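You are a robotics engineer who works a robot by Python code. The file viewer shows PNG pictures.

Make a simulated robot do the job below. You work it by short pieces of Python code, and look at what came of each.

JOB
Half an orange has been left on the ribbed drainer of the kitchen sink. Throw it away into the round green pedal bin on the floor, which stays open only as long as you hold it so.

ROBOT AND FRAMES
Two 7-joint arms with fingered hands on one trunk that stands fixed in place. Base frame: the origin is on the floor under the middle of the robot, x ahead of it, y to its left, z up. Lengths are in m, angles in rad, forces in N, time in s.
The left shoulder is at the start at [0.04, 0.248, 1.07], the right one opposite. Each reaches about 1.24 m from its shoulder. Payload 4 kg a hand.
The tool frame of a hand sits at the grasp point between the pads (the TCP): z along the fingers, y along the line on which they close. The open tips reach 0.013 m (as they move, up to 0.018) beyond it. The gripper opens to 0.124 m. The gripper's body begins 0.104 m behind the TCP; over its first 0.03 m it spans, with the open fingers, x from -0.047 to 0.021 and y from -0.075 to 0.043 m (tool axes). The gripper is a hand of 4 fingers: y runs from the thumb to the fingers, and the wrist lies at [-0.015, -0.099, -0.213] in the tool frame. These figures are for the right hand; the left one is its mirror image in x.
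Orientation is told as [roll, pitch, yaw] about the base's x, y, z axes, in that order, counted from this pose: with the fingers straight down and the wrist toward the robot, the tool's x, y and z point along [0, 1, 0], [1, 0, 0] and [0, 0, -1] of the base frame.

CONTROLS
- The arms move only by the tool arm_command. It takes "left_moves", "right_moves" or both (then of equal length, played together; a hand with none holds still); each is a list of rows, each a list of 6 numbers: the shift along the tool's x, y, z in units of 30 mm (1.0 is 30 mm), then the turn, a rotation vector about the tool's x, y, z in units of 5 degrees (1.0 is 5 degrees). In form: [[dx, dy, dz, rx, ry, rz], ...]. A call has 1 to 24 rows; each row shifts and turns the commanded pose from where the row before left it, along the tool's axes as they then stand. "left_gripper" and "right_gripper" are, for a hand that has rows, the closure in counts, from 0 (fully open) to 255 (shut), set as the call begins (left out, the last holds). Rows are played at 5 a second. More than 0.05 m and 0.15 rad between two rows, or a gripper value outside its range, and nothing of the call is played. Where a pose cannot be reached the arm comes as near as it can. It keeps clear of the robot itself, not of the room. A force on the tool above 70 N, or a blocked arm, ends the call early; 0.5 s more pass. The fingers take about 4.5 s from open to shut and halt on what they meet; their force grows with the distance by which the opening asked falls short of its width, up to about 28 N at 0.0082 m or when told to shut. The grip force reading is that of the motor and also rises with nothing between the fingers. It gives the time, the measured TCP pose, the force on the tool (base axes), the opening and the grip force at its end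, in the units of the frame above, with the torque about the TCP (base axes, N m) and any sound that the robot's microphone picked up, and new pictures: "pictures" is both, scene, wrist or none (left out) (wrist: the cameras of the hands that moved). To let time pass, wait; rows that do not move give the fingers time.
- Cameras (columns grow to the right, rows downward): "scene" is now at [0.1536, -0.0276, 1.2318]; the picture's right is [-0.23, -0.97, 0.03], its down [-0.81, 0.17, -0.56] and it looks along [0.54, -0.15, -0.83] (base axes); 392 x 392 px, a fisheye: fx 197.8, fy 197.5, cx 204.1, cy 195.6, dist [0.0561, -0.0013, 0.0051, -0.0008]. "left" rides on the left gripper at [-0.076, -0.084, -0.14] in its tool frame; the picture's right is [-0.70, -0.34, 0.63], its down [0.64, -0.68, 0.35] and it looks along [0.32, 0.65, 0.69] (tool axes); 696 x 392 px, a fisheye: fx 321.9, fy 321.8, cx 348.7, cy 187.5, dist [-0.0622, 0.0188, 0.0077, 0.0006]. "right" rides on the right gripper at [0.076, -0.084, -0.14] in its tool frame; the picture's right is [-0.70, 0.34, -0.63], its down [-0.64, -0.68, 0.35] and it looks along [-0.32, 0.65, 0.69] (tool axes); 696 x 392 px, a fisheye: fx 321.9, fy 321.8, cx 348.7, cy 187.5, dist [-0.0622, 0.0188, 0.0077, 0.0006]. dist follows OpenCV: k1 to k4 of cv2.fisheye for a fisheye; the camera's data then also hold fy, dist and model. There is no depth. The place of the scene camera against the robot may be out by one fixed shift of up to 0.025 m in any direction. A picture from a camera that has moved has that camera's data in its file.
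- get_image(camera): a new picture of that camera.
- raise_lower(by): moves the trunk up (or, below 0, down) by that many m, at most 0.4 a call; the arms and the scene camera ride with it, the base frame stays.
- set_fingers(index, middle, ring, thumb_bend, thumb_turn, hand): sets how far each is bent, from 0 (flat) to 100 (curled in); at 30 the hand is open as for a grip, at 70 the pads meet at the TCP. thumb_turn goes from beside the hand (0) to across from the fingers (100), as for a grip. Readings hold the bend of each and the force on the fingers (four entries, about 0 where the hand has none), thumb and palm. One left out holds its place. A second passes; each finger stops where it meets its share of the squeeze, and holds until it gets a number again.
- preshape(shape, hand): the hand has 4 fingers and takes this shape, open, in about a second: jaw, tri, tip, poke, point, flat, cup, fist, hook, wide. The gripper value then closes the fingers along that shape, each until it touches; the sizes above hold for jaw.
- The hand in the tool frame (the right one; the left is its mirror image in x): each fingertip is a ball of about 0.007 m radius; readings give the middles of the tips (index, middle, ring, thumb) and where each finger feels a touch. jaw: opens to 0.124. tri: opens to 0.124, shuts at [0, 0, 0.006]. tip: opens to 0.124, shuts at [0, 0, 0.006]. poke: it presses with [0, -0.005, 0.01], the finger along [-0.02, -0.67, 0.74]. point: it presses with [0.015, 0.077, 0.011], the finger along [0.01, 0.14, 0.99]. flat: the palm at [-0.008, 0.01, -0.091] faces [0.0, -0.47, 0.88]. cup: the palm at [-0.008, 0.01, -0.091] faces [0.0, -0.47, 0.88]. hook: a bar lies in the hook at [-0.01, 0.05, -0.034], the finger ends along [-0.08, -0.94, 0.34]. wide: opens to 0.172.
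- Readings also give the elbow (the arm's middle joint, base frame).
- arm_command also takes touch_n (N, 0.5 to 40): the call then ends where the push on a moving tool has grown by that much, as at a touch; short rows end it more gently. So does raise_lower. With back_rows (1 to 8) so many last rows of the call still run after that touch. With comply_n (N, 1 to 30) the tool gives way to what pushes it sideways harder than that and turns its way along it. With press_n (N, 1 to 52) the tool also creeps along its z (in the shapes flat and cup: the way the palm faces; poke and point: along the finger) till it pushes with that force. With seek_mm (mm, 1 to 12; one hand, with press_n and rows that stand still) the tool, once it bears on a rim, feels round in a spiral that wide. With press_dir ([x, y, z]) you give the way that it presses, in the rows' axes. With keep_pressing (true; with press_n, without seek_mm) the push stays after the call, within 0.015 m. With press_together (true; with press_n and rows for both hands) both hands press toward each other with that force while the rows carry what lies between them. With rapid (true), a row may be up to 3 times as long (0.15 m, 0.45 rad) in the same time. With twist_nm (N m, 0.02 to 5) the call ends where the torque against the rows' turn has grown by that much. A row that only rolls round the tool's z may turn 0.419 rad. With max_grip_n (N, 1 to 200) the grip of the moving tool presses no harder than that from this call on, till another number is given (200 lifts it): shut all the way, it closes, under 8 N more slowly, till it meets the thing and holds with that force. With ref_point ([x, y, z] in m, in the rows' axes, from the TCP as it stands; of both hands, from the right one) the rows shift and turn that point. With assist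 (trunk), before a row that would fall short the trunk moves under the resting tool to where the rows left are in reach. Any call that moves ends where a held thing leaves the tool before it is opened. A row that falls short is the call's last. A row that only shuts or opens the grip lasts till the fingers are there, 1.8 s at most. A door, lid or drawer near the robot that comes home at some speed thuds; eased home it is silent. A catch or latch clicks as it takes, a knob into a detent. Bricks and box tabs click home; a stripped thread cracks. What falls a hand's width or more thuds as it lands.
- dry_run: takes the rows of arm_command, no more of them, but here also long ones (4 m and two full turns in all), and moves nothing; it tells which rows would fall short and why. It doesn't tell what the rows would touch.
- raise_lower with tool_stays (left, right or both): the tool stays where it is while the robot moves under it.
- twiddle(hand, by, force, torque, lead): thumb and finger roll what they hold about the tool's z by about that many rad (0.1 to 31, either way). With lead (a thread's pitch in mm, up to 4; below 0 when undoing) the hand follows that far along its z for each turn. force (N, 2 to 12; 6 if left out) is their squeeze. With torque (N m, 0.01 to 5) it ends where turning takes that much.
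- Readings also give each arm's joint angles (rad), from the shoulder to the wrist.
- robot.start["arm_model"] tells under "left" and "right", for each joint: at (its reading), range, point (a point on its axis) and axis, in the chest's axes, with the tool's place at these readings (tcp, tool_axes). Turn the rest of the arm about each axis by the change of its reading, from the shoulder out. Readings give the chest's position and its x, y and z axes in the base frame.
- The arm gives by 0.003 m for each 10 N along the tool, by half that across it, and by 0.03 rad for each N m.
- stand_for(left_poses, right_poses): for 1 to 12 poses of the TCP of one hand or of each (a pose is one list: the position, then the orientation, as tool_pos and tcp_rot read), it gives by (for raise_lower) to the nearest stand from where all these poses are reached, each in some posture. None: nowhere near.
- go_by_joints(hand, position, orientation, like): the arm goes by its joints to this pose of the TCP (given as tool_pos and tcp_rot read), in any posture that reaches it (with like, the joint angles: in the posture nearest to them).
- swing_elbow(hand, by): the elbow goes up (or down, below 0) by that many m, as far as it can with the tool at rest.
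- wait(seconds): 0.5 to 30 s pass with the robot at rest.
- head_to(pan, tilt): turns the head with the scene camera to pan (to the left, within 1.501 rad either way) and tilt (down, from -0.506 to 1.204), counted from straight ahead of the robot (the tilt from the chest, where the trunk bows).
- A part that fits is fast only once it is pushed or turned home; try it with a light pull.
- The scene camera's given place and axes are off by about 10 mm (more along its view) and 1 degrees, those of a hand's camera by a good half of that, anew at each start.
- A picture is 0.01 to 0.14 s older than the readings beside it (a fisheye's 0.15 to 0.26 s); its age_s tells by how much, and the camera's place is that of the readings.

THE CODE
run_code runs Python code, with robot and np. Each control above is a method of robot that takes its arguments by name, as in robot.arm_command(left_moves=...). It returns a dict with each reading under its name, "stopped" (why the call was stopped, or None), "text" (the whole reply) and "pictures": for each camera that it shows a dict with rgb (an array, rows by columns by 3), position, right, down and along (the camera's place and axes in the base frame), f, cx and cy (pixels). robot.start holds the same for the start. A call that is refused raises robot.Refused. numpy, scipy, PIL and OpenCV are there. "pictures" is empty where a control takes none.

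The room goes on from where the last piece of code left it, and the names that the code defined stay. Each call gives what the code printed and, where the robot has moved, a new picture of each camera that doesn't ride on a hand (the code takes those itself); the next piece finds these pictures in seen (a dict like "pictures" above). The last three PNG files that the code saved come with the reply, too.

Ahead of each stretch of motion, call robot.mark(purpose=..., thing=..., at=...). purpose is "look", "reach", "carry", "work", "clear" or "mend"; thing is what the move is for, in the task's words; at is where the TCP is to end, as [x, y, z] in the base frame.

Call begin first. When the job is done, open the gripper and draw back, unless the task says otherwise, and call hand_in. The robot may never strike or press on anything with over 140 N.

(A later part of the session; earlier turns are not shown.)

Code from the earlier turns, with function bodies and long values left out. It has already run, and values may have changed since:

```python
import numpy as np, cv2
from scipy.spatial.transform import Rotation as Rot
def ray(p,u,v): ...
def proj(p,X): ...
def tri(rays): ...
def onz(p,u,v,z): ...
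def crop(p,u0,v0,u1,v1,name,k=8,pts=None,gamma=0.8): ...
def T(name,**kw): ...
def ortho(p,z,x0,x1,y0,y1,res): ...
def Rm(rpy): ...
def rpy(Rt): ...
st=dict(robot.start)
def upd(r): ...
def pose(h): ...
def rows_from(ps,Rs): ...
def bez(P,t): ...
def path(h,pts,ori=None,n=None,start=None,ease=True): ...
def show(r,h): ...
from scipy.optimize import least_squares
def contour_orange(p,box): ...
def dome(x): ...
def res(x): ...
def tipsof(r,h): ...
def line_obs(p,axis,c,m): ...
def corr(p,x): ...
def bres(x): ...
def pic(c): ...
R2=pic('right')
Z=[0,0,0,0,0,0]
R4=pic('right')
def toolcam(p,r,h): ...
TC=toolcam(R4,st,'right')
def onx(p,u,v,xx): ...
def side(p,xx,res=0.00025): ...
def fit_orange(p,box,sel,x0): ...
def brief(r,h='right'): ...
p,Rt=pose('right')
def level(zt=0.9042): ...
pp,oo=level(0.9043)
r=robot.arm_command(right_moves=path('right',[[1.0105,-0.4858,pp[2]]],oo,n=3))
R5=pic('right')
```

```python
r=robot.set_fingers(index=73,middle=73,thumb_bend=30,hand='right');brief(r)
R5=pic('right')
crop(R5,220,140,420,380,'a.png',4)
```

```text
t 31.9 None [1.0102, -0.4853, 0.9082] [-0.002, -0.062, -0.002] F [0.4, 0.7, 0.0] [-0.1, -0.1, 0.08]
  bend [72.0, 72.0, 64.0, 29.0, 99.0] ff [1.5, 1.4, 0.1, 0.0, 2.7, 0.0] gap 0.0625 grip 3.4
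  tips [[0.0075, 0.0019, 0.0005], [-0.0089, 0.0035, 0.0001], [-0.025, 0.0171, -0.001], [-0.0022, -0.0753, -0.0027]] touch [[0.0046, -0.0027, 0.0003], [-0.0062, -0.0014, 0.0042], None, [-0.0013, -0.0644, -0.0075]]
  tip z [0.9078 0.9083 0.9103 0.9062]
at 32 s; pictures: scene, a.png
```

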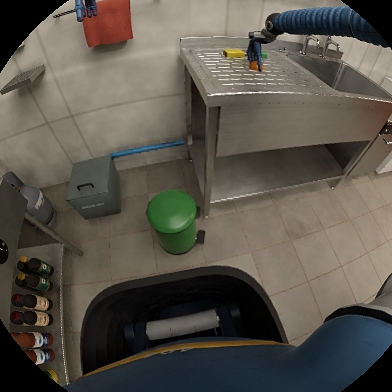

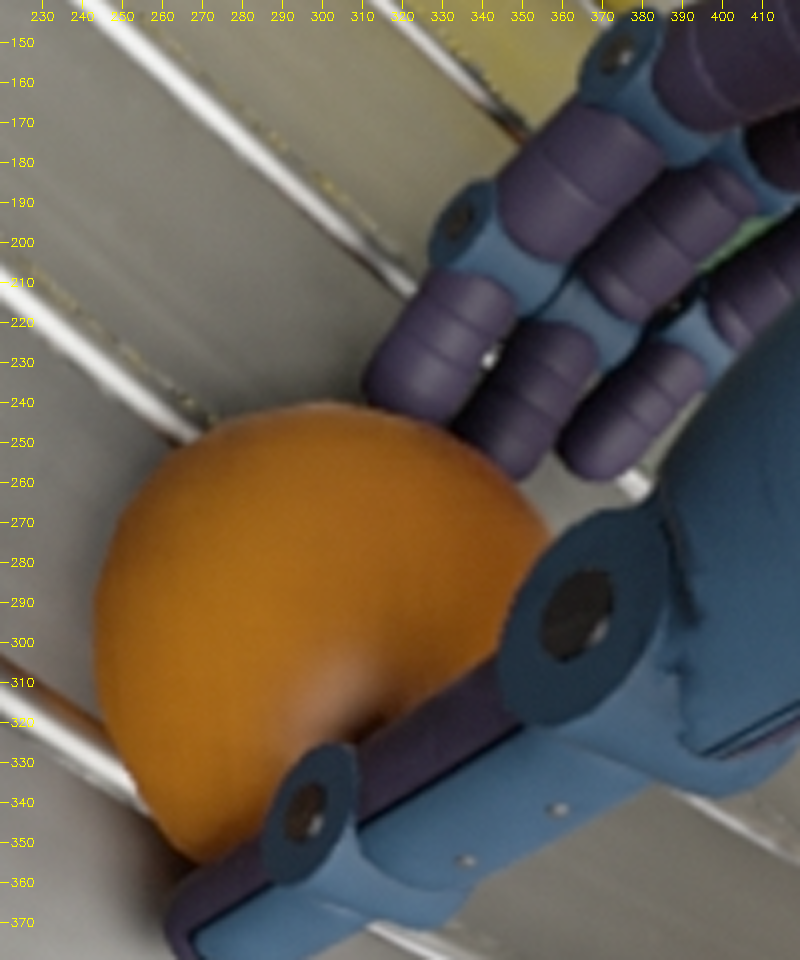

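```python
def contour_orange(p,box,th=45):
    u0,v0,u1,v1=box;k=4
    im=cv2.resize(p['rgb'][v0:v1,u0:u1],None,fx=k,fy=k,interpolation=cv2.INTER_CUBIC).astype(float)
    m=((im[...,0]-im[...,2])/(im[...,0]+im[...,2]+10)>0.42).astype(np.uint8)
    m=cv2.morphologyEx(m,cv2.MORPH_OPEN,cv2.getStructuringElement(cv2.MORPH_ELLIPSE,(61,61)))
    c=max(cv2.findContours(m,cv2.RETR_EXTERNAL,cv2.CHAIN_APPROX_NONE)[0],key=cv2.contourArea)[:,0,:]
    return (c+.5)/k-.5+[u0,v0]
def fit_o(p,box,z,sel=(150,320)):
    c=contour_orange(p,box)
    ang=np.radians(np.arange(sel[0],sel[1],10));D=np.stack([np.cos(ang),np.sin(ang)])
    f=lambda v:(proj(p,dome([v[0],v[1],z,0.0352,0.036]))@D).max(0)-(c@D).max(0)
    o=least_squares(f,[0.99,-0.488]);return o.x,o.fun.mean(),np.abs(o.fun).mean()
print('R2',fit_o(R2,(240,190,390,340),0.8962))
print('R4',fit_o(R4,(230,200,360,330),0.8962))
for z in (0.8962,0.899,0.902): print(z,fit_o(R5,(230,225,375,370),z))
crop(pic('scene'),235,40,280,80,'b.png',20)
crop(R5,225,225,375,390,'a.png',6)
```

```text
R2 (array([ 0.9979, -0.4875]), np.float64(0.09185212284267888), np.float64(0.3005885979768828))
R4 (array([ 0.996 , -0.4888]), np.float64(0.11436442078106106), np.float64(0.30860661253690536))
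0.8962 (array([ 0.9762, -0.4893]), np.float64(-0.006339896005620251), np.float64(0.37867499769100627))
0.899 (array([ 0.9747, -0.4886]), np.float64(0.15188810822577928), np.float64(0.4732008469454527))
0.902 (array([ 0.9731, -0.4879]), np.float64(0.32749354367889627), np.float64(0.7921503214183749))
at 32 s; pictures: b.png, a.png
```

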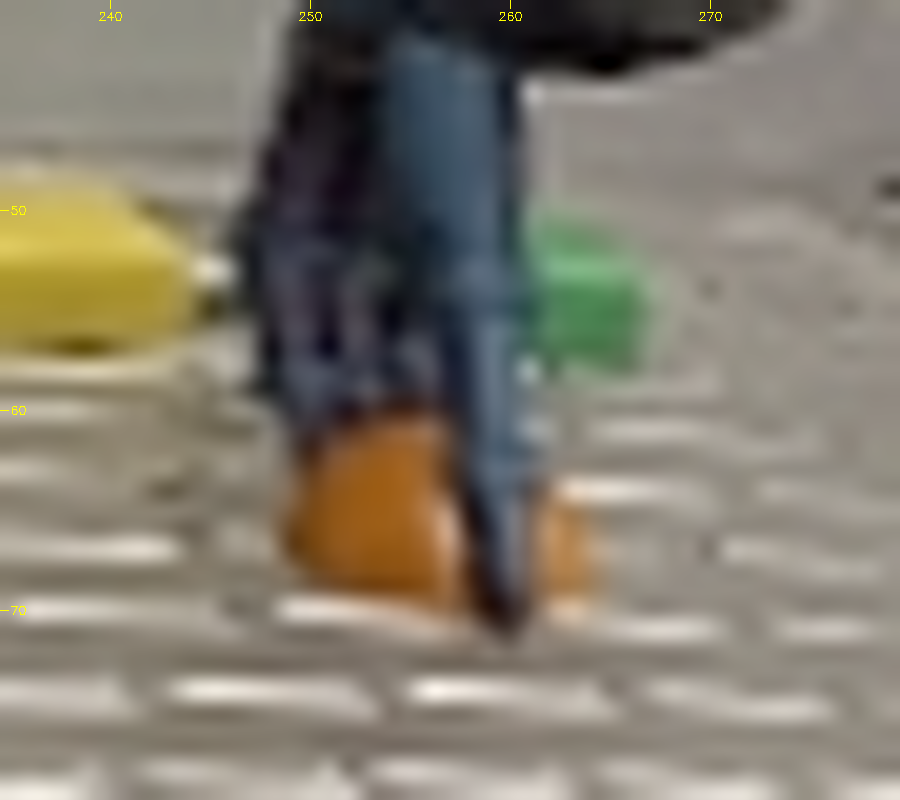

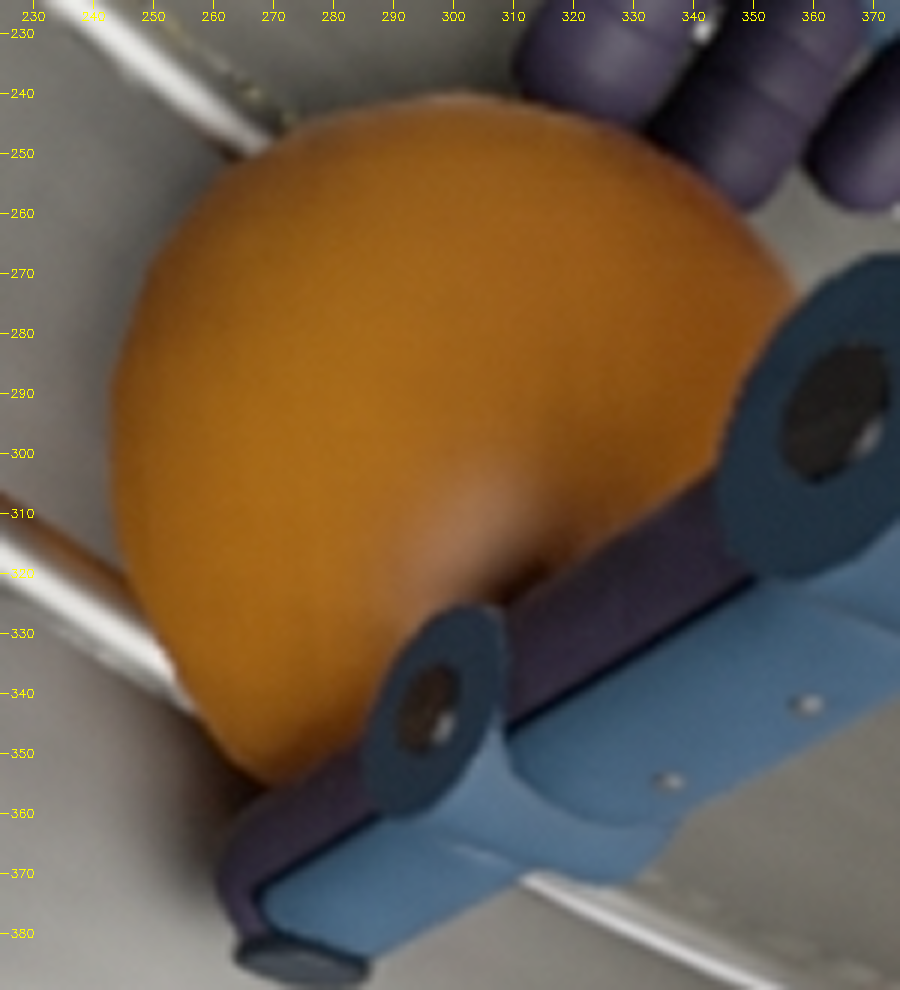

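```python
robot.mark(purpose='carry',thing='half an orange',at=[1.01,-0.485,0.913])
p,Rt=pose('right')
r=robot.arm_command(right_moves=path('right',[p+[0,0,0.005]],None,n=2)+[Z]*3);brief(r)
R5=pic('right')
for z in (0.8962,0.899,0.902): print(z,fit_o(R5,(230,225,375,370),z))
crop(R5,225,225,375,390,'a.png',6)
```

```text
t 33.0 None [1.011, -0.4864, 0.9141] [-0.002, -0.062, -0.002] F [0.5, -0.2, -2.2] [-0.08, 0.0, -0.48]
  bend [72.0, 72.0, 64.0, 32.0, 98.0] ff [3.2, 3.0, 0.0, 0.0, 5.6, 0.1] gap 0.06 grip 5.5
  tips [[0.0055, 0.0017, 0.0001], [-0.0106, 0.0029, 0.0002], [-0.025, 0.0171, -0.001], [-0.0014, -0.0724, -0.0008]] touch [[0.0041, -0.0031, 0.0009], [-0.0068, -0.0018, 0.004], None, [-0.0012, -0.0635, -0.0062]]
  tip z [0.9141 0.9141 0.9162 0.9104]
0.8962 (array([ 0.9774, -0.4904]), np.float64(-0.0410100145175214), np.float64(0.43760313799025036))
0.899 (array([ 0.976 , -0.4897]), np.float64(0.10894075492200314), np.float64(0.515254497457773))
0.902 (array([ 0.9745, -0.489 ]), np.float64(0.27498001089526564), np.float64(0.790793645836756))
at 33 s; pictures: scene, a.png
```

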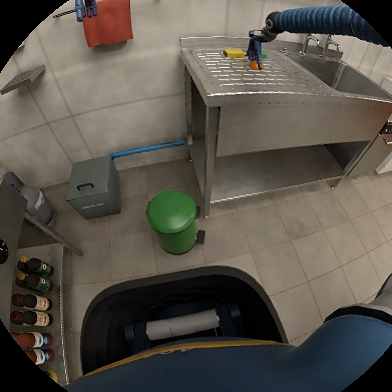

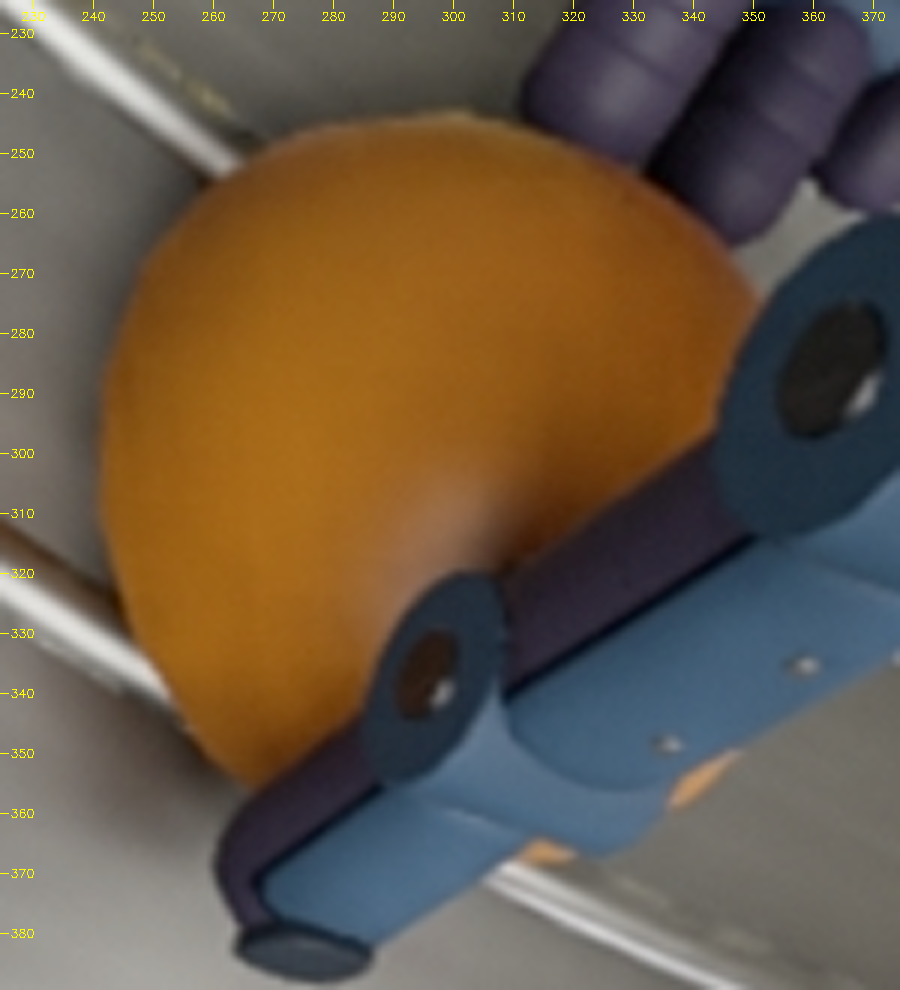

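```python
def dome6(v):
    D=dome([0,0,0,0.0352,0.036]);return Rot.from_rotvec([v[3],v[4],0]).apply(D)+v[:3]
def fit5(p,box,extra=None,sel=(130,330)):
    c=contour_orange(p,box)
    ang=np.radians(np.arange(sel[0],sel[1],10));D=np.stack([np.cos(ang),np.sin(ang)])
    def f(v):
        q=proj(p,dome6(v));out=list((q@D).max(0)-(c@D).max(0)-0.1)
        if extra:
            h=cv2.convexHull((q*10).astype(np.float32))
            out+=[2*cv2.pointPolygonTest(h,(10.*a,10.*b),True)/10 for a,b in extra]
        return np.r_[out,v[3:]*1.0]
    o=least_squares(f,[0.976,-0.489,0.898,0.01,0.01],diff_step=None,jac=lambda v:np.array([(f(v+d)-f(v-d))/(2*d.sum()) for d in np.diag([1e-4]*3+[3e-3]*2)]).T);return o.x,np.abs(o.fun).mean()
print(fit5(R5,(230,225,375,370),[(318,368),(338,359),(346,351.5)]))
R6=pic('right')
print(fit5(R6,(230,225,375,370)))
crop(R6,225,225,375,390,'a.png',6)
crop(pic('scene'),235,40,280,80,'b.png',20)
print(robot.get_image(camera='right')['text'])
```

```text
(array([ 0.9757, -0.4891,  0.8983,  0.0614,  0.0408]), np.float64(0.4091410286714514))
(array([ 0.9761, -0.4894,  0.8977,  0.054 ,  0.0267]), np.float64(0.3856370549319001))
taken
at 33 s; pictures: a.png, b.png
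```

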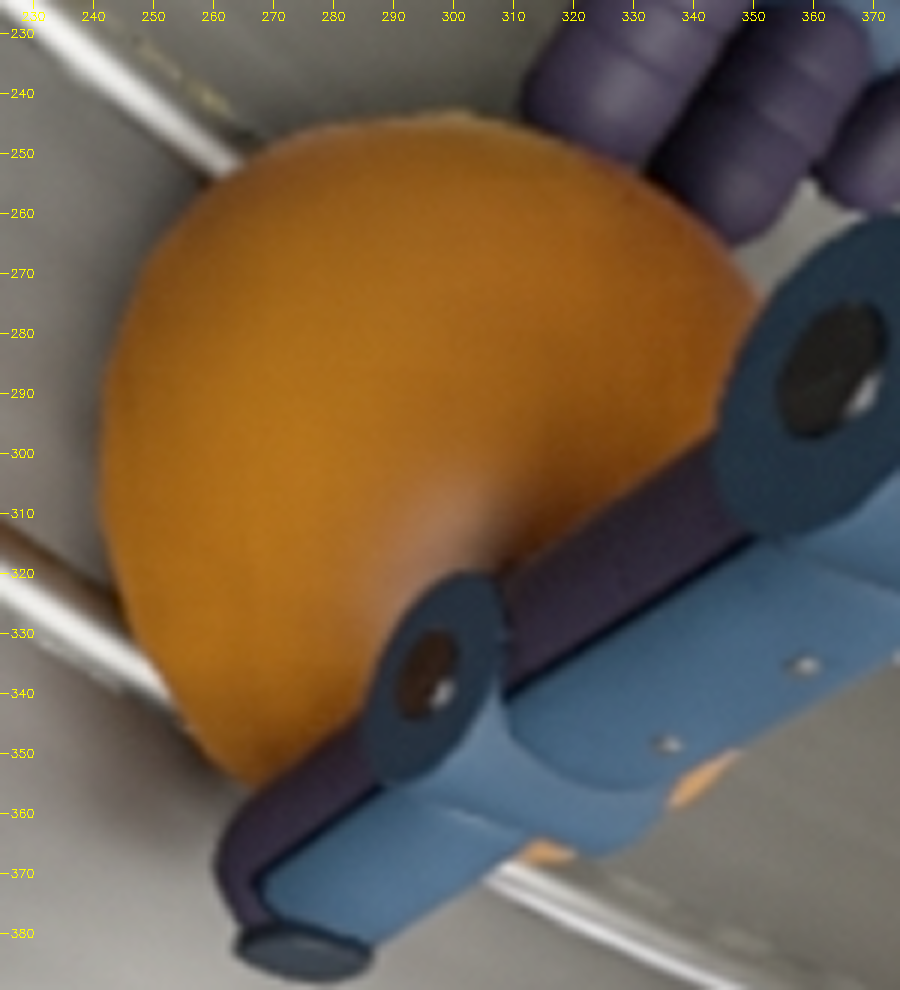

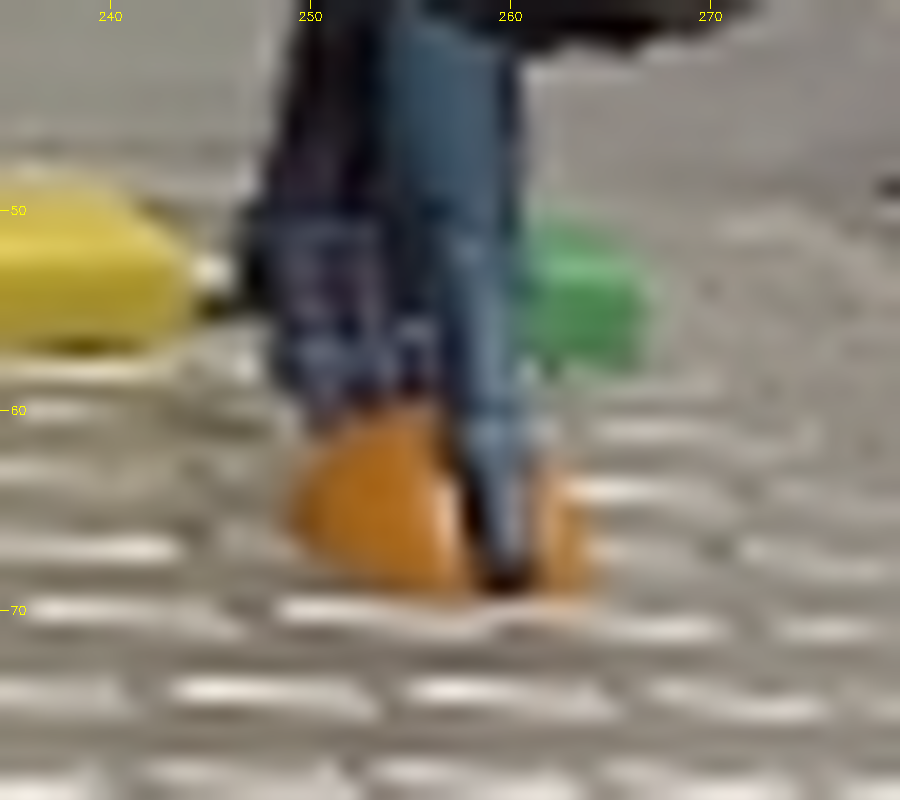

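```python
p,Rt=pose('right')
r=robot.arm_command(right_moves=path('right',[p+[0,0,0.006]],None,n=2)+[Z]*5);brief(r)
R6=pic('right')
print(fit5(R6,(225,225,375,370)))
crop(R6,225,225,375,390,'a.png',6)
crop(pic('scene'),235,40,280,80,'b.png',20)
```

```text
t 34.9 stopped in row 7 (right hand): the held thing left the tool; the commanded pose is now the measured one [1.0121, -0.4854, 0.9193] [-0.002, -0.062, -0.002] F [-0.5, 0.2, 0.3] [-0.13, 0.11, 0.57]
  bend [73.0, 73.0, 64.0, 30.0, 99.0] ff [0.0, 0.7, 0.1, 0.0, 0.6, 0.0] gap 0.0553 grip 1.1
  tips [[0.0064, -0.0007, -0.0014], [-0.009, 0.0009, -0.0013], [-0.025, 0.0171, -0.001], [-0.0017, -0.0711, 0.0016]] touch [None, [-0.0098, -0.0042, 0.0045], None, [-0.0027, -0.0641, 0.0036]]
  tip z [0.9206 0.9207 0.9214 0.9133]
(array([ 0.9801, -0.4935,  0.8928, -0.0226, -0.0977]), np.float64(0.33447259942570623))
at 35 s; pictures: scene, a.png, b.png
```

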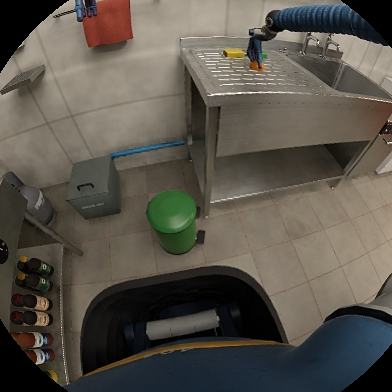

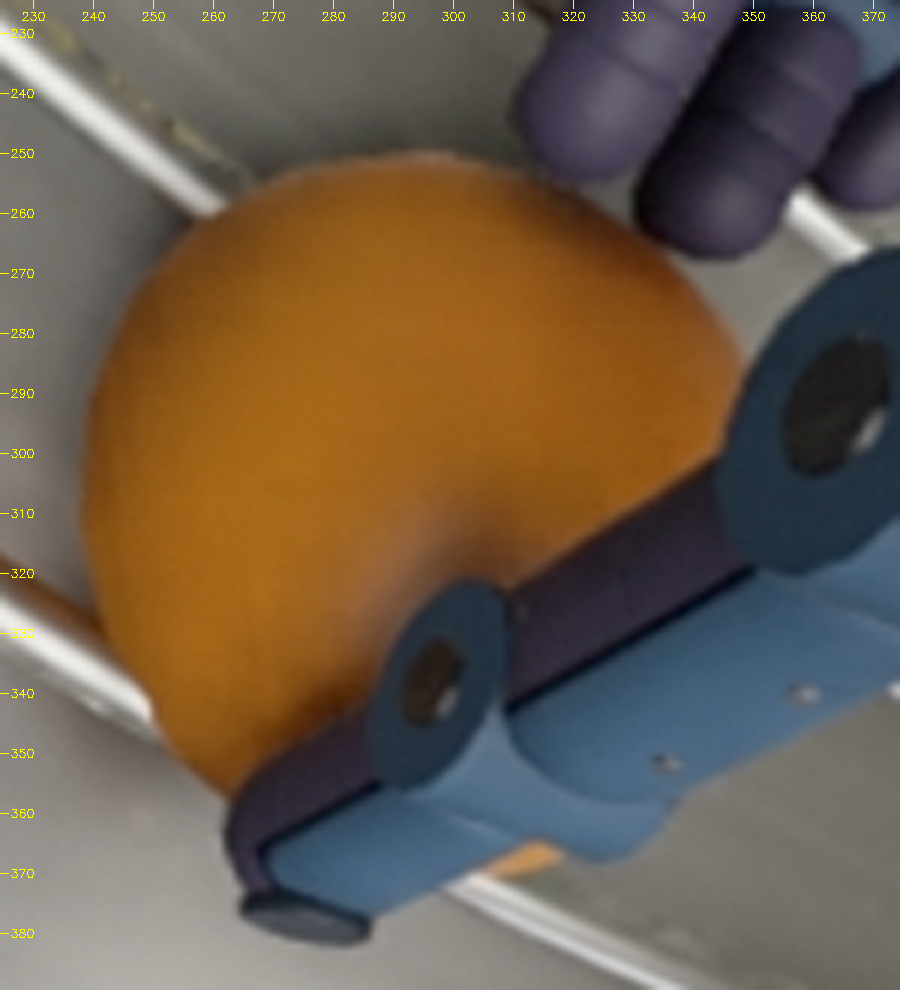

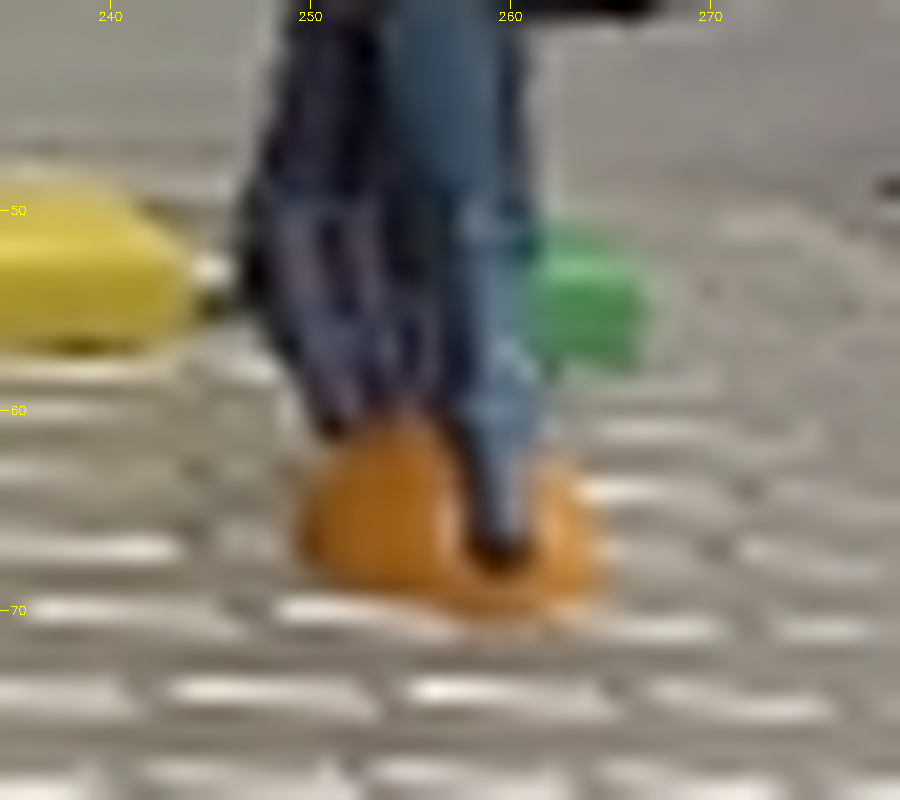

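```python
robot.mark(purpose='mend',thing='half an orange',at=[0.93,-0.488,0.955])
r=robot.arm_command(right_moves=path('right',[[1.012,-0.486,0.955],[0.99,-0.488,0.955]],[0,0,0],n=4));upd(r)
r=robot.set_fingers(index=19,middle=19,ring=19,thumb_bend=76,thumb_turn=100,hand='right');brief(r)
r=robot.arm_command(right_moves=path('right',[[0.93,-0.488,0.952]],[0,0,0],n=20,ease=False));brief(r)
R6=pic('right')
crop(R6,230,90,450,330,'a.png',4)
```

```text
t 37.0 None [1.0056, -0.487, 0.9442] [-0.001, -0.027, 0.001] F [1.1, -1.2, 0.8] [0.15, -0.09, 0.03]
  bend [61.0, 61.0, 50.0, 42.0, 100.0] ff [0.0, 0.0, 0.1, 0.1, 0.1, 0.0] gap 0.0605 grip 0.1
  tips [[0.0045, 0.0199, 0.0067], [-0.0104, 0.019, 0.0083], [-0.0253, 0.0381, 0.0049], [-0.0069, -0.0546, 0.0039]] touch None
  tip z [0.938  0.9364 0.9404 0.9388]
t 41.5 None [0.9302, -0.4874, 0.9527] [-0.002, 0.002, -0.003] F [1.0, -0.5, 0.8] None
  bend [19.0, 19.0, 19.0, 41.0, 100.0] ff [0.1, 0.0, 0.0, 0.0, 0.1, 0.0] gap 0.0697 grip 0.1
  tips [[0.0095, 0.0887, -0.0026], [-0.0099, 0.0929, 0.0032], [-0.0281, 0.0898, -0.0043], [0.0013, 0.0055, 0.0082]] touch None
  tip z [0.9551 0.9493 0.9569 0.9445]
at 42 s; pictures: scene, a.png
```

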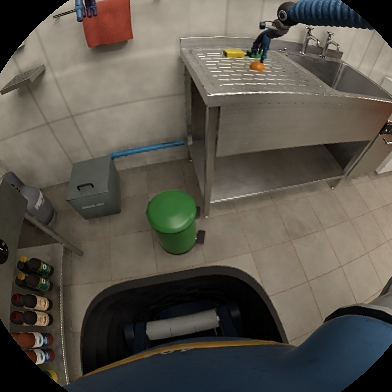

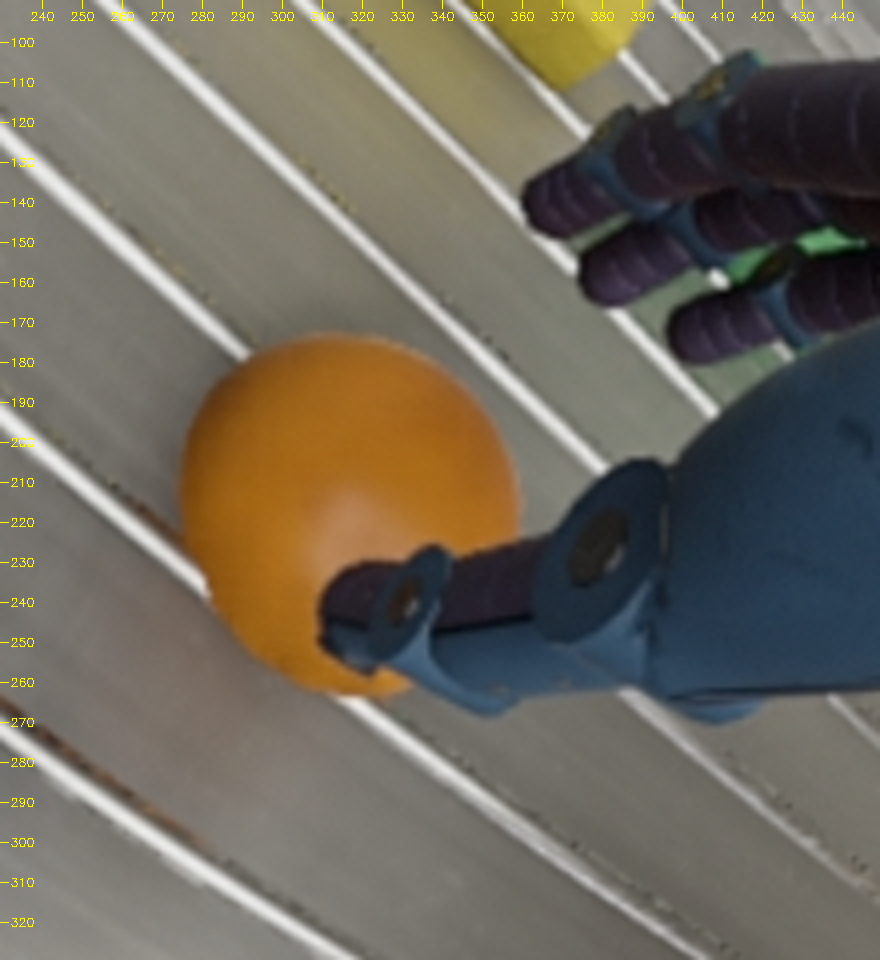

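```python
a=onx(TC,331,240,0.010);print('pin',a,'lean',np.degrees(np.arctan2(a[1]-0.0055,0.0082-a[2])))
oc,_,e=fit_o(R6,(265,165,370,272),0.8962,sel=(130,370));print(oc,e)
pp,oo=level(0.9048);print(pp,oo)
tgt=np.array([oc[0],oc[1],0])-Rm(oo)@np.array([-0.004,0.049,0.012]);tgt[2]=pp[2];print(tgt)
robot.mark(purpose='mend',thing='half an orange',at=[float(v) for v in tgt])
r=robot.arm_command(right_moves=path('right',[tgt+[0,0,0.03],tgt],oo,n=10),touch_n=2.0);brief(r)
R7=pic('right')
crop(R7,230,90,450,330,'a.png',4)
```

```text
pin [ 0.01   -0.006  -0.0178] lean -23.791058444609234
[ 0.9758 -0.4923] 0.6860455661810786
[np.float64(0.9302), np.float64(-0.4874), np.float64(0.9133007461253358)] [0, np.float64(0.05714595021327566), 0]
[ 0.9276 -0.4883  0.9133]
t 43.8 None [0.9269, -0.4888, 0.9138] [-0.005, 0.049, -0.002] F [-0.6, 0.3, 0.3] None
  bend [19.0, 19.0, 19.0, 91.0, 100.0] ff [0.1, 0.1, 0.0, 0.0, 0.9, 0.1] gap 0.059 grip 0.3
  tips [[0.0095, 0.0887, -0.0026], [-0.0099, 0.0929, 0.0032], [-0.0281, 0.0898, -0.0043], [0.0034, 0.0146, 0.0055]] touch [None, None, None, [0.0022, 0.0234, 0.006]]
  tip z [0.912  0.9061 0.9138 0.9076]
at 44 s; pictures: scene, a.png
```

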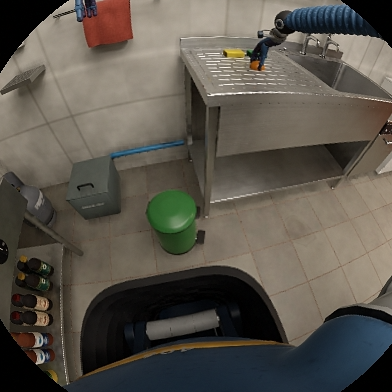

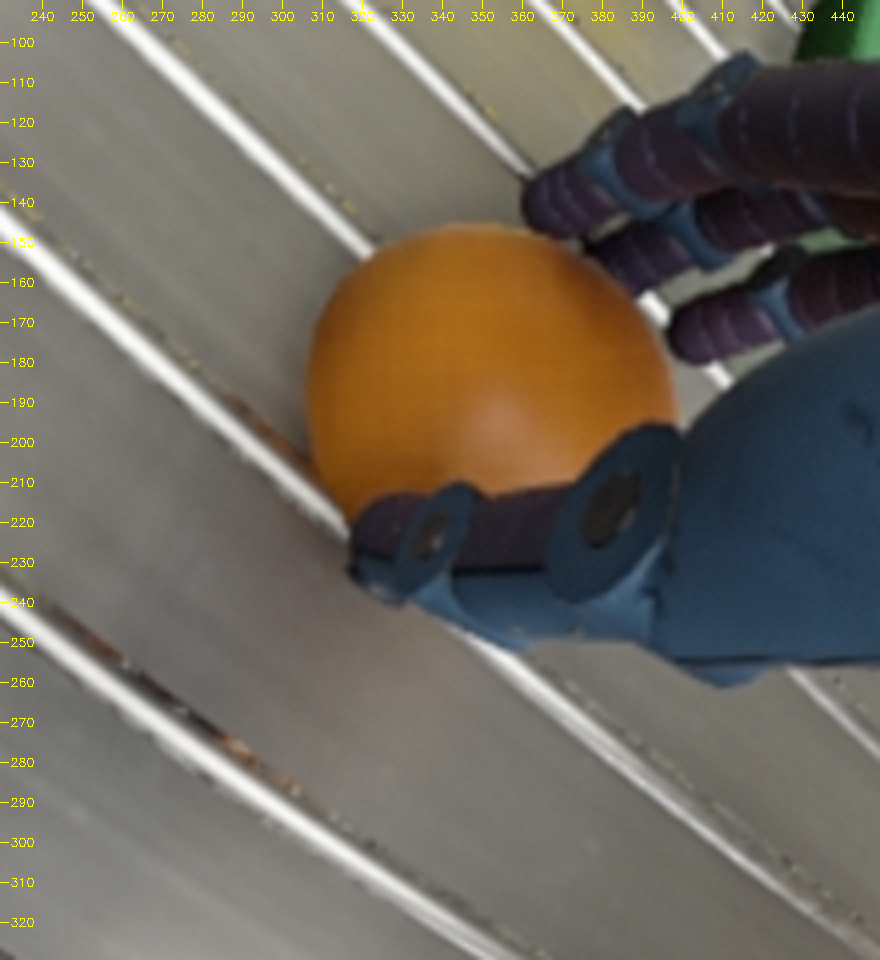

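```python
pp,oo=level(0.9037);print(pp,oo)
r=robot.arm_command(right_moves=path('right',[pp],oo,n=2)+[Z]*2);brief(r)
R7=pic('right')
crop(R7,270,100,450,280,'a.png',5)
print(fit_o(R7,(295,135,410,250),0.8962,sel=(160,350)))
```

```text
[np.float64(0.9269), np.float64(-0.4888), np.float64(0.9096263071588943)] [0, np.float64(0.029365757710496744), 0]
t 44.9 None [0.9271, -0.4899, 0.9092] [0.002, 0.036, 0.008] F [0.4, -1.0, 2.7] [-0.54, 0.03, 2.52]
  bend [19.0, 19.0, 19.0, 84.0, 100.0] ff [0.0, 1.8, 0.0, 0.0, 2.4, 0.0] gap 0.059 grip 2.4
  tips [[0.0101, 0.0889, -0.003], [-0.0095, 0.0941, 0.0036], [-0.0281, 0.0898, -0.0043], [0.0044, 0.0158, 0.0051]] touch [None, [-0.0093, 0.0874, 0.0049], None, [0.0049, 0.0172, 0.01]]
  tip z [0.909  0.9022 0.9102 0.9035]
(array([ 0.9784, -0.493 ]), np.float64(0.16684226451272394), np.float64(0.6986150279377309))
at 45 s; pictures: scene, a.png
```

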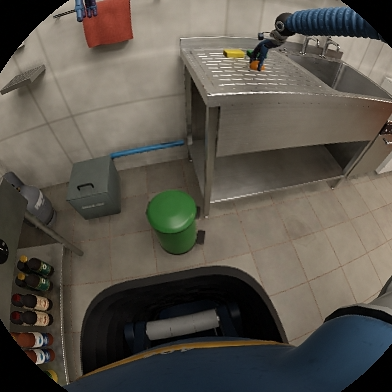

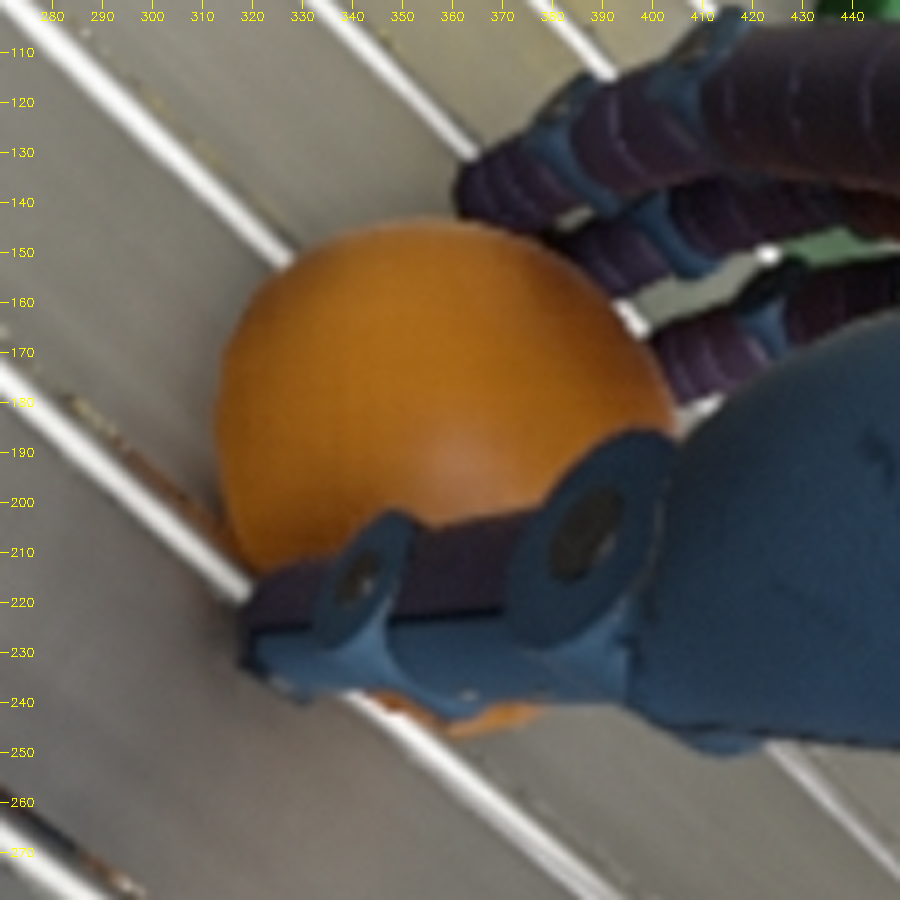

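```python
r=robot.set_fingers(index=29,middle=27,ring=32,thumb_bend=76,thumb_turn=100,hand='right');brief(r)
R7=pic('right')
crop(R7,270,100,450,280,'a.png',5)
print(onx(TC,341,215,0.012))
```

```text
t 46.2 None [0.9281, -0.4894, 0.9109] [0.001, 0.031, 0.009] F [1.6, -1.9, 6.6] [1.24, 0.19, 5.55]
  bend [25.0, 23.0, 27.0, 86.0, 100.0] ff [1.6, 0.7, 1.8, 0.1, 6.1, 0.0] gap 0.058 grip 5.2
  tips [[0.0088, 0.0779, 0.0033], [-0.0078, 0.0836, 0.0064], [-0.0258, 0.0757, 0.001], [0.004, 0.006, 0.0081]] touch [[0.0065, 0.0725, 0.0046], [-0.0118, 0.0859, 0.0138], [-0.0223, 0.0711, 0.0036], [0.0049, 0.0048, 0.0145]]
  tip z [0.9052 0.9019 0.9075 0.9026]
[ 0.012   0.0085 -0.0201]
at 46 s; pictures: scene, a.png
```

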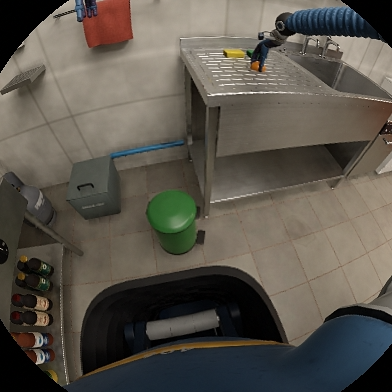

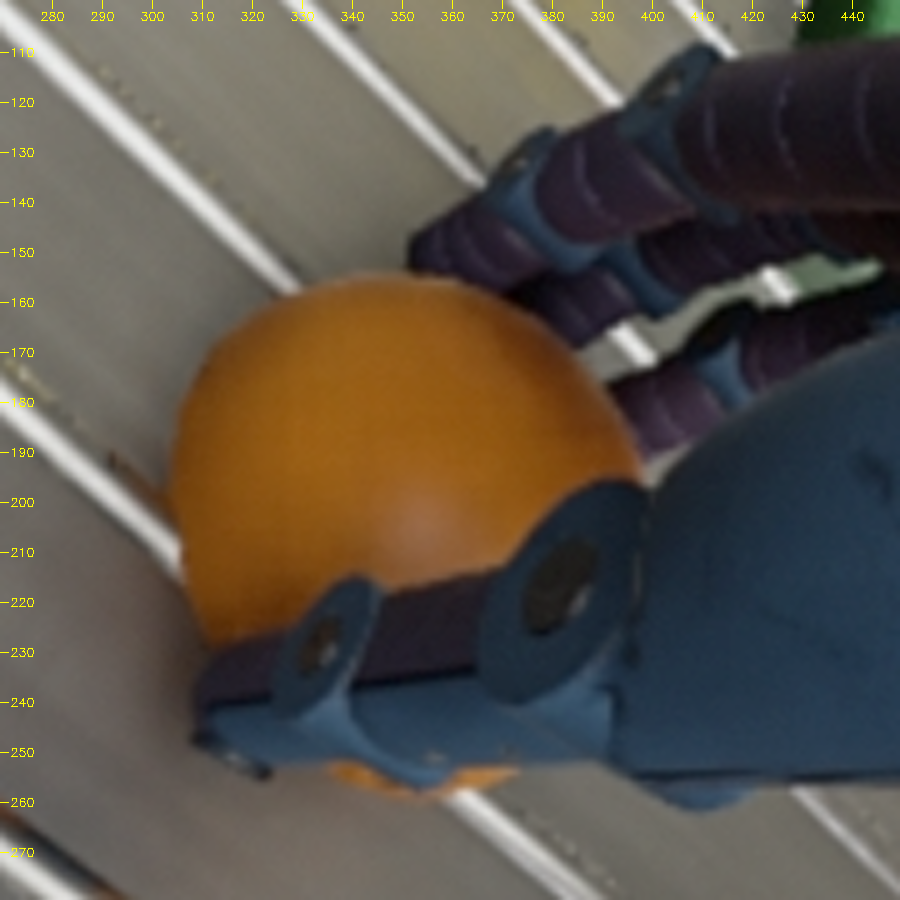

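```python
robot.mark(purpose='carry',thing='half an orange',at=[0.928,-0.489,0.921])
p,Rt=pose('right')
r=robot.arm_command(right_moves=path('right',[p+[0,0,0.003]],None,n=2)+[Z]*5);brief(r)
R7=pic('right')
crop(R7,270,100,450,280,'a.png',5)
p,Rt=pose('right')
r=robot.arm_command(right_moves=path('right',[p+[0,0,0.008]],None,n=3)+[Z]*4);brief(r)
R8=pic('right')
crop(R8,270,100,450,280,'b.png',5)
```

```text
t 47.8 None [0.9279, -0.489, 0.9119] [-0.001, 0.033, 0.009] F [0.2, 0.3, 1.8] [0.6, 0.38, 1.79]
  bend [26.0, 24.0, 27.0, 41.0, 100.0] ff [1.1, 2.2, 1.5, 0.0, 2.3, 0.0] gap 0.0583 grip 3.8
  tips [[0.0092, 0.0762, 0.0035], [-0.0083, 0.0804, 0.0069], [-0.0267, 0.075, 0.0026], [0.0, 0.0025, 0.0081]] touch [[0.0061, 0.0704, 0.0064], [-0.0109, 0.0834, 0.0129], [-0.0228, 0.0695, 0.0029], [-0.0013, 0.0089, 0.0094]]
  tip z [0.9059 0.9024 0.9069 0.9037]
t 49.3 None [0.9265, -0.4898, 0.9196] [0.005, 0.038, 0.01] F [0.3, 0.8, 0.0] [0.14, 0.15, -0.01]
  bend [29.0, 27.0, 29.0, 36.0, 100.0] ff [0.5, 1.2, 0.2, 0.0, 1.6, 0.0] gap 0.0537 grip 2.1
  tips [[0.0097, 0.0698, 0.0059], [-0.0085, 0.0756, 0.0087], [-0.0252, 0.0712, 0.002], [0.0002, 0.0017, 0.0075]] touch [[0.007, 0.0651, 0.0081], [-0.009, 0.07, 0.0115], None, [-0.0013, 0.0082, 0.0098]]
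  tip z [0.9111 0.908  0.9148 0.912 ]
at 49 s; pictures: scene, a.png, b.png
```

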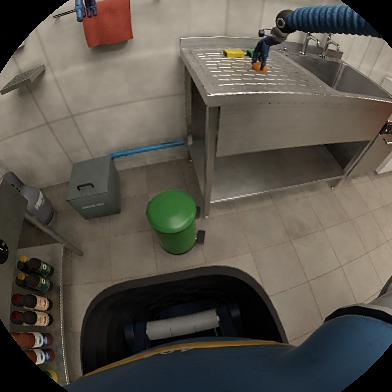

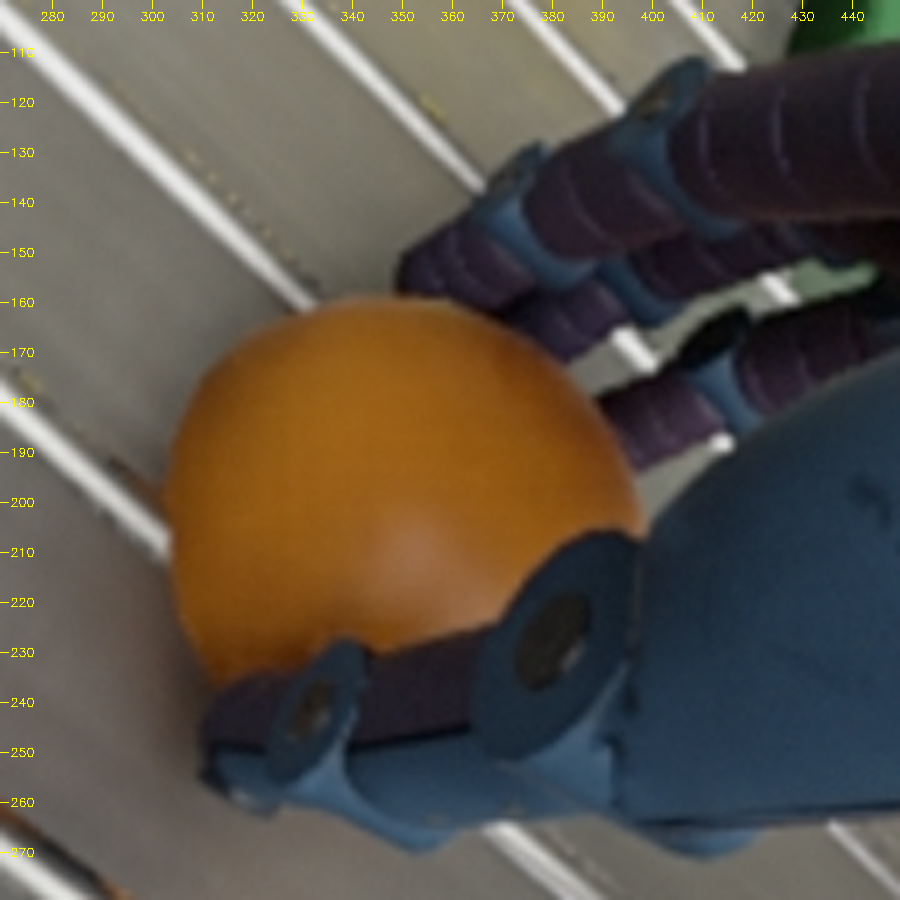

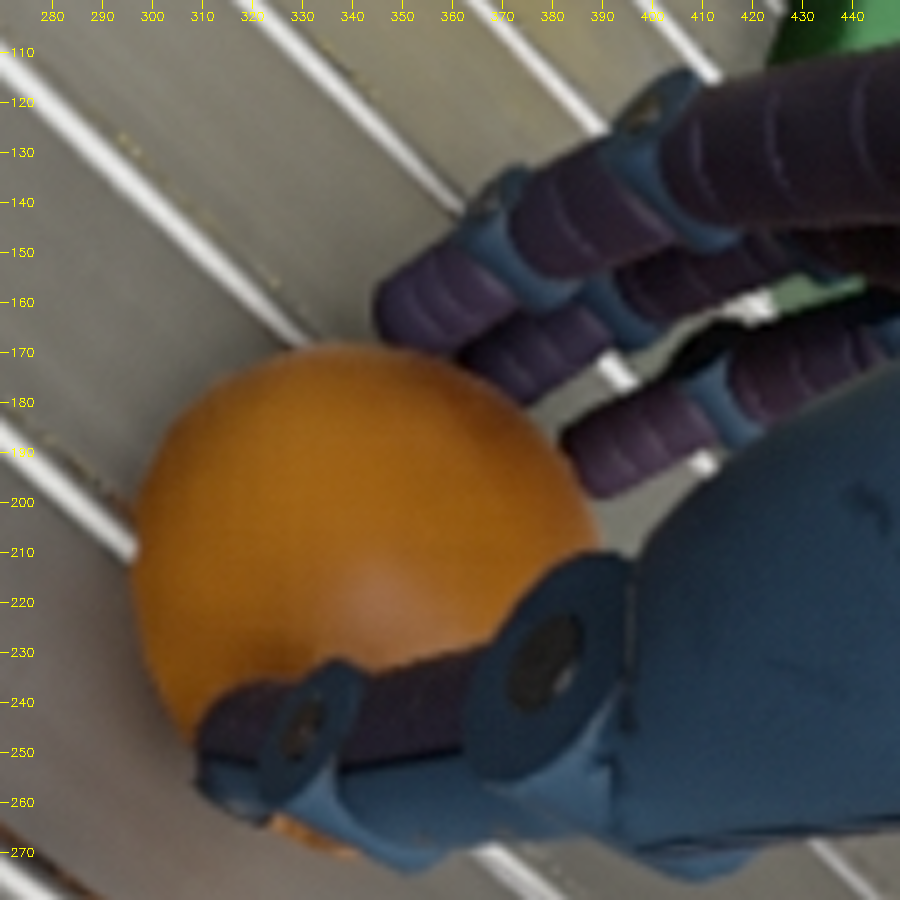

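```python
robot.mark(purpose='mend',thing='half an orange',at=[0.927,-0.489,0.912])
pp,oo=level(0.9040);print(pp,oo)
oo[1]+=0.01
r=robot.arm_command(right_moves=path('right',[pp],oo,n=3));brief(r)
r=robot.set_fingers(index=42,middle=42,ring=45,thumb_bend=92,thumb_turn=100,hand='right');brief(r)
R7=pic('right')
crop(R7,270,100,450,280,'a.png',5)
```

```text
[np.float64(0.9265), np.float64(-0.4898), np.float64(0.9114714101708666)] [0, np.float64(-0.01623673268675564), 0]
t 50.4 None [0.9291, -0.4877, 0.9142] [-0.002, -0.012, -0.004] F [1.1, -0.1, 3.1] None
  bend [29.0, 27.0, 29.0, 41.0, 100.0] ff [0.2, 1.7, 1.3, 0.1, 1.6, 0.0] gap 0.0547 grip 2.2
  tips [[0.0097, 0.0698, 0.0059], [-0.0077, 0.0746, 0.0094], [-0.0254, 0.0709, 0.0022], [0.0031, -0.0003, 0.0088]] touch [[0.0056, 0.0643, 0.0066], [-0.0081, 0.0705, 0.0101], [-0.0227, 0.0665, 0.003], [-0.0003, 0.0066, 0.0097]]
  tip z [0.9091 0.9057 0.9129 0.9054]
t 51.7 None [0.9275, -0.4873, 0.9123] [-0.002, -0.005, -0.007] F [0.2, -0.1, 1.8] [0.95, 0.13, 2.73]
  bend [36.0, 29.0, 34.0, 32.0, 100.0] ff [0.3, 0.0, 0.0, 0.0, 2.1, 0.1] gap 0.0612 grip 1.3
  tips [[0.009, 0.059, 0.0058], [-0.0074, 0.0697, 0.0102], [-0.0257, 0.0629, 0.0043], [-0.0041, -0.015, 0.0102]] touch [[0.0055, 0.0541, 0.0071], None, None, [-0.0009, -0.0208, 0.0173]]
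  tip z [0.9068 0.9025 0.9084 0.902 ]
at 52 s; pictures: scene, a.png
```

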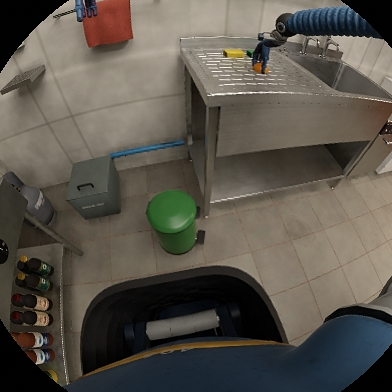

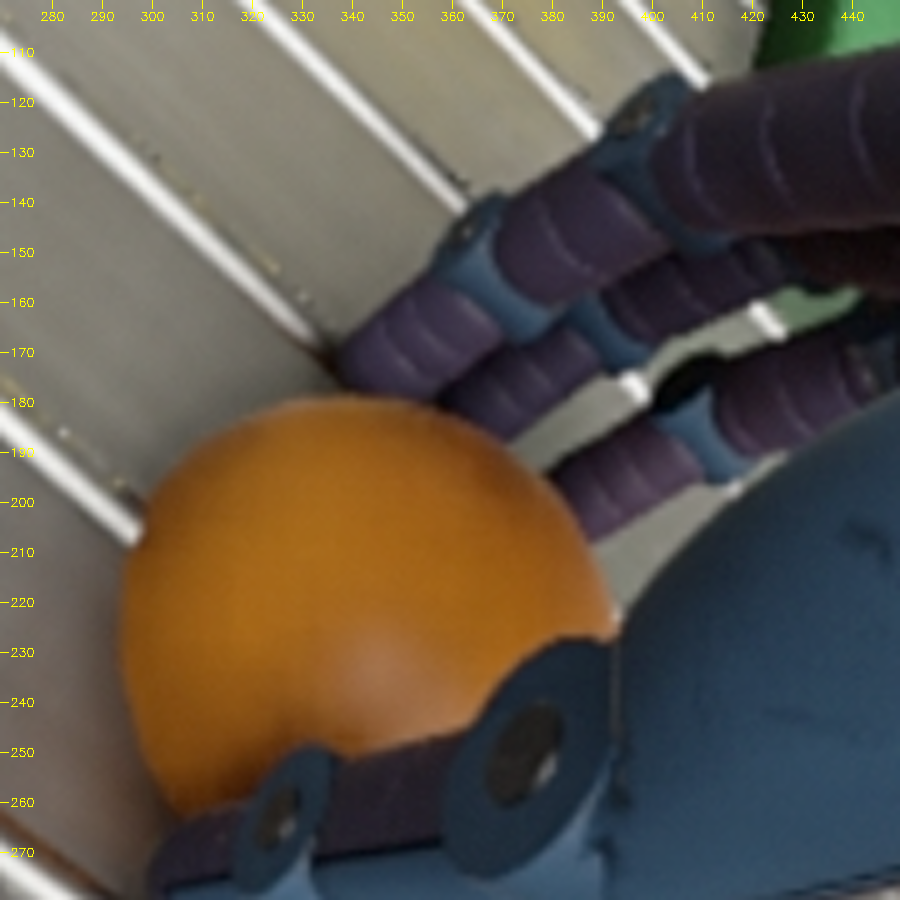

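```python
p,Rt=pose('right')
r=robot.arm_command(right_moves=path('right',[p+[0,0,0.0012]],None,n=1)+[Z]*3);brief(r)
R7=pic('right')
crop(R7,250,120,450,320,'a.png',5)
```

```text
t 53.1 None [0.9264, -0.4875, 0.9139] [-0.003, -0.007, -0.004] F [0.4, 0.7, -0.9] [0.22, 0.23, 0.4]
  bend [40.0, 29.0, 34.0, 41.0, 100.0] ff [0.2, 0.0, 0.0, 0.0, 0.0, 0.0] gap 0.0693 grip 0.4
  tips [[0.0086, 0.0533, 0.0047], [-0.0074, 0.0697, 0.0102], [-0.0257, 0.0629, 0.0043], [-0.0045, -0.0299, 0.0099]] touch None
  tip z [0.9095 0.9042 0.9101 0.9038]
at 53 s; pictures: scene, a.png
```

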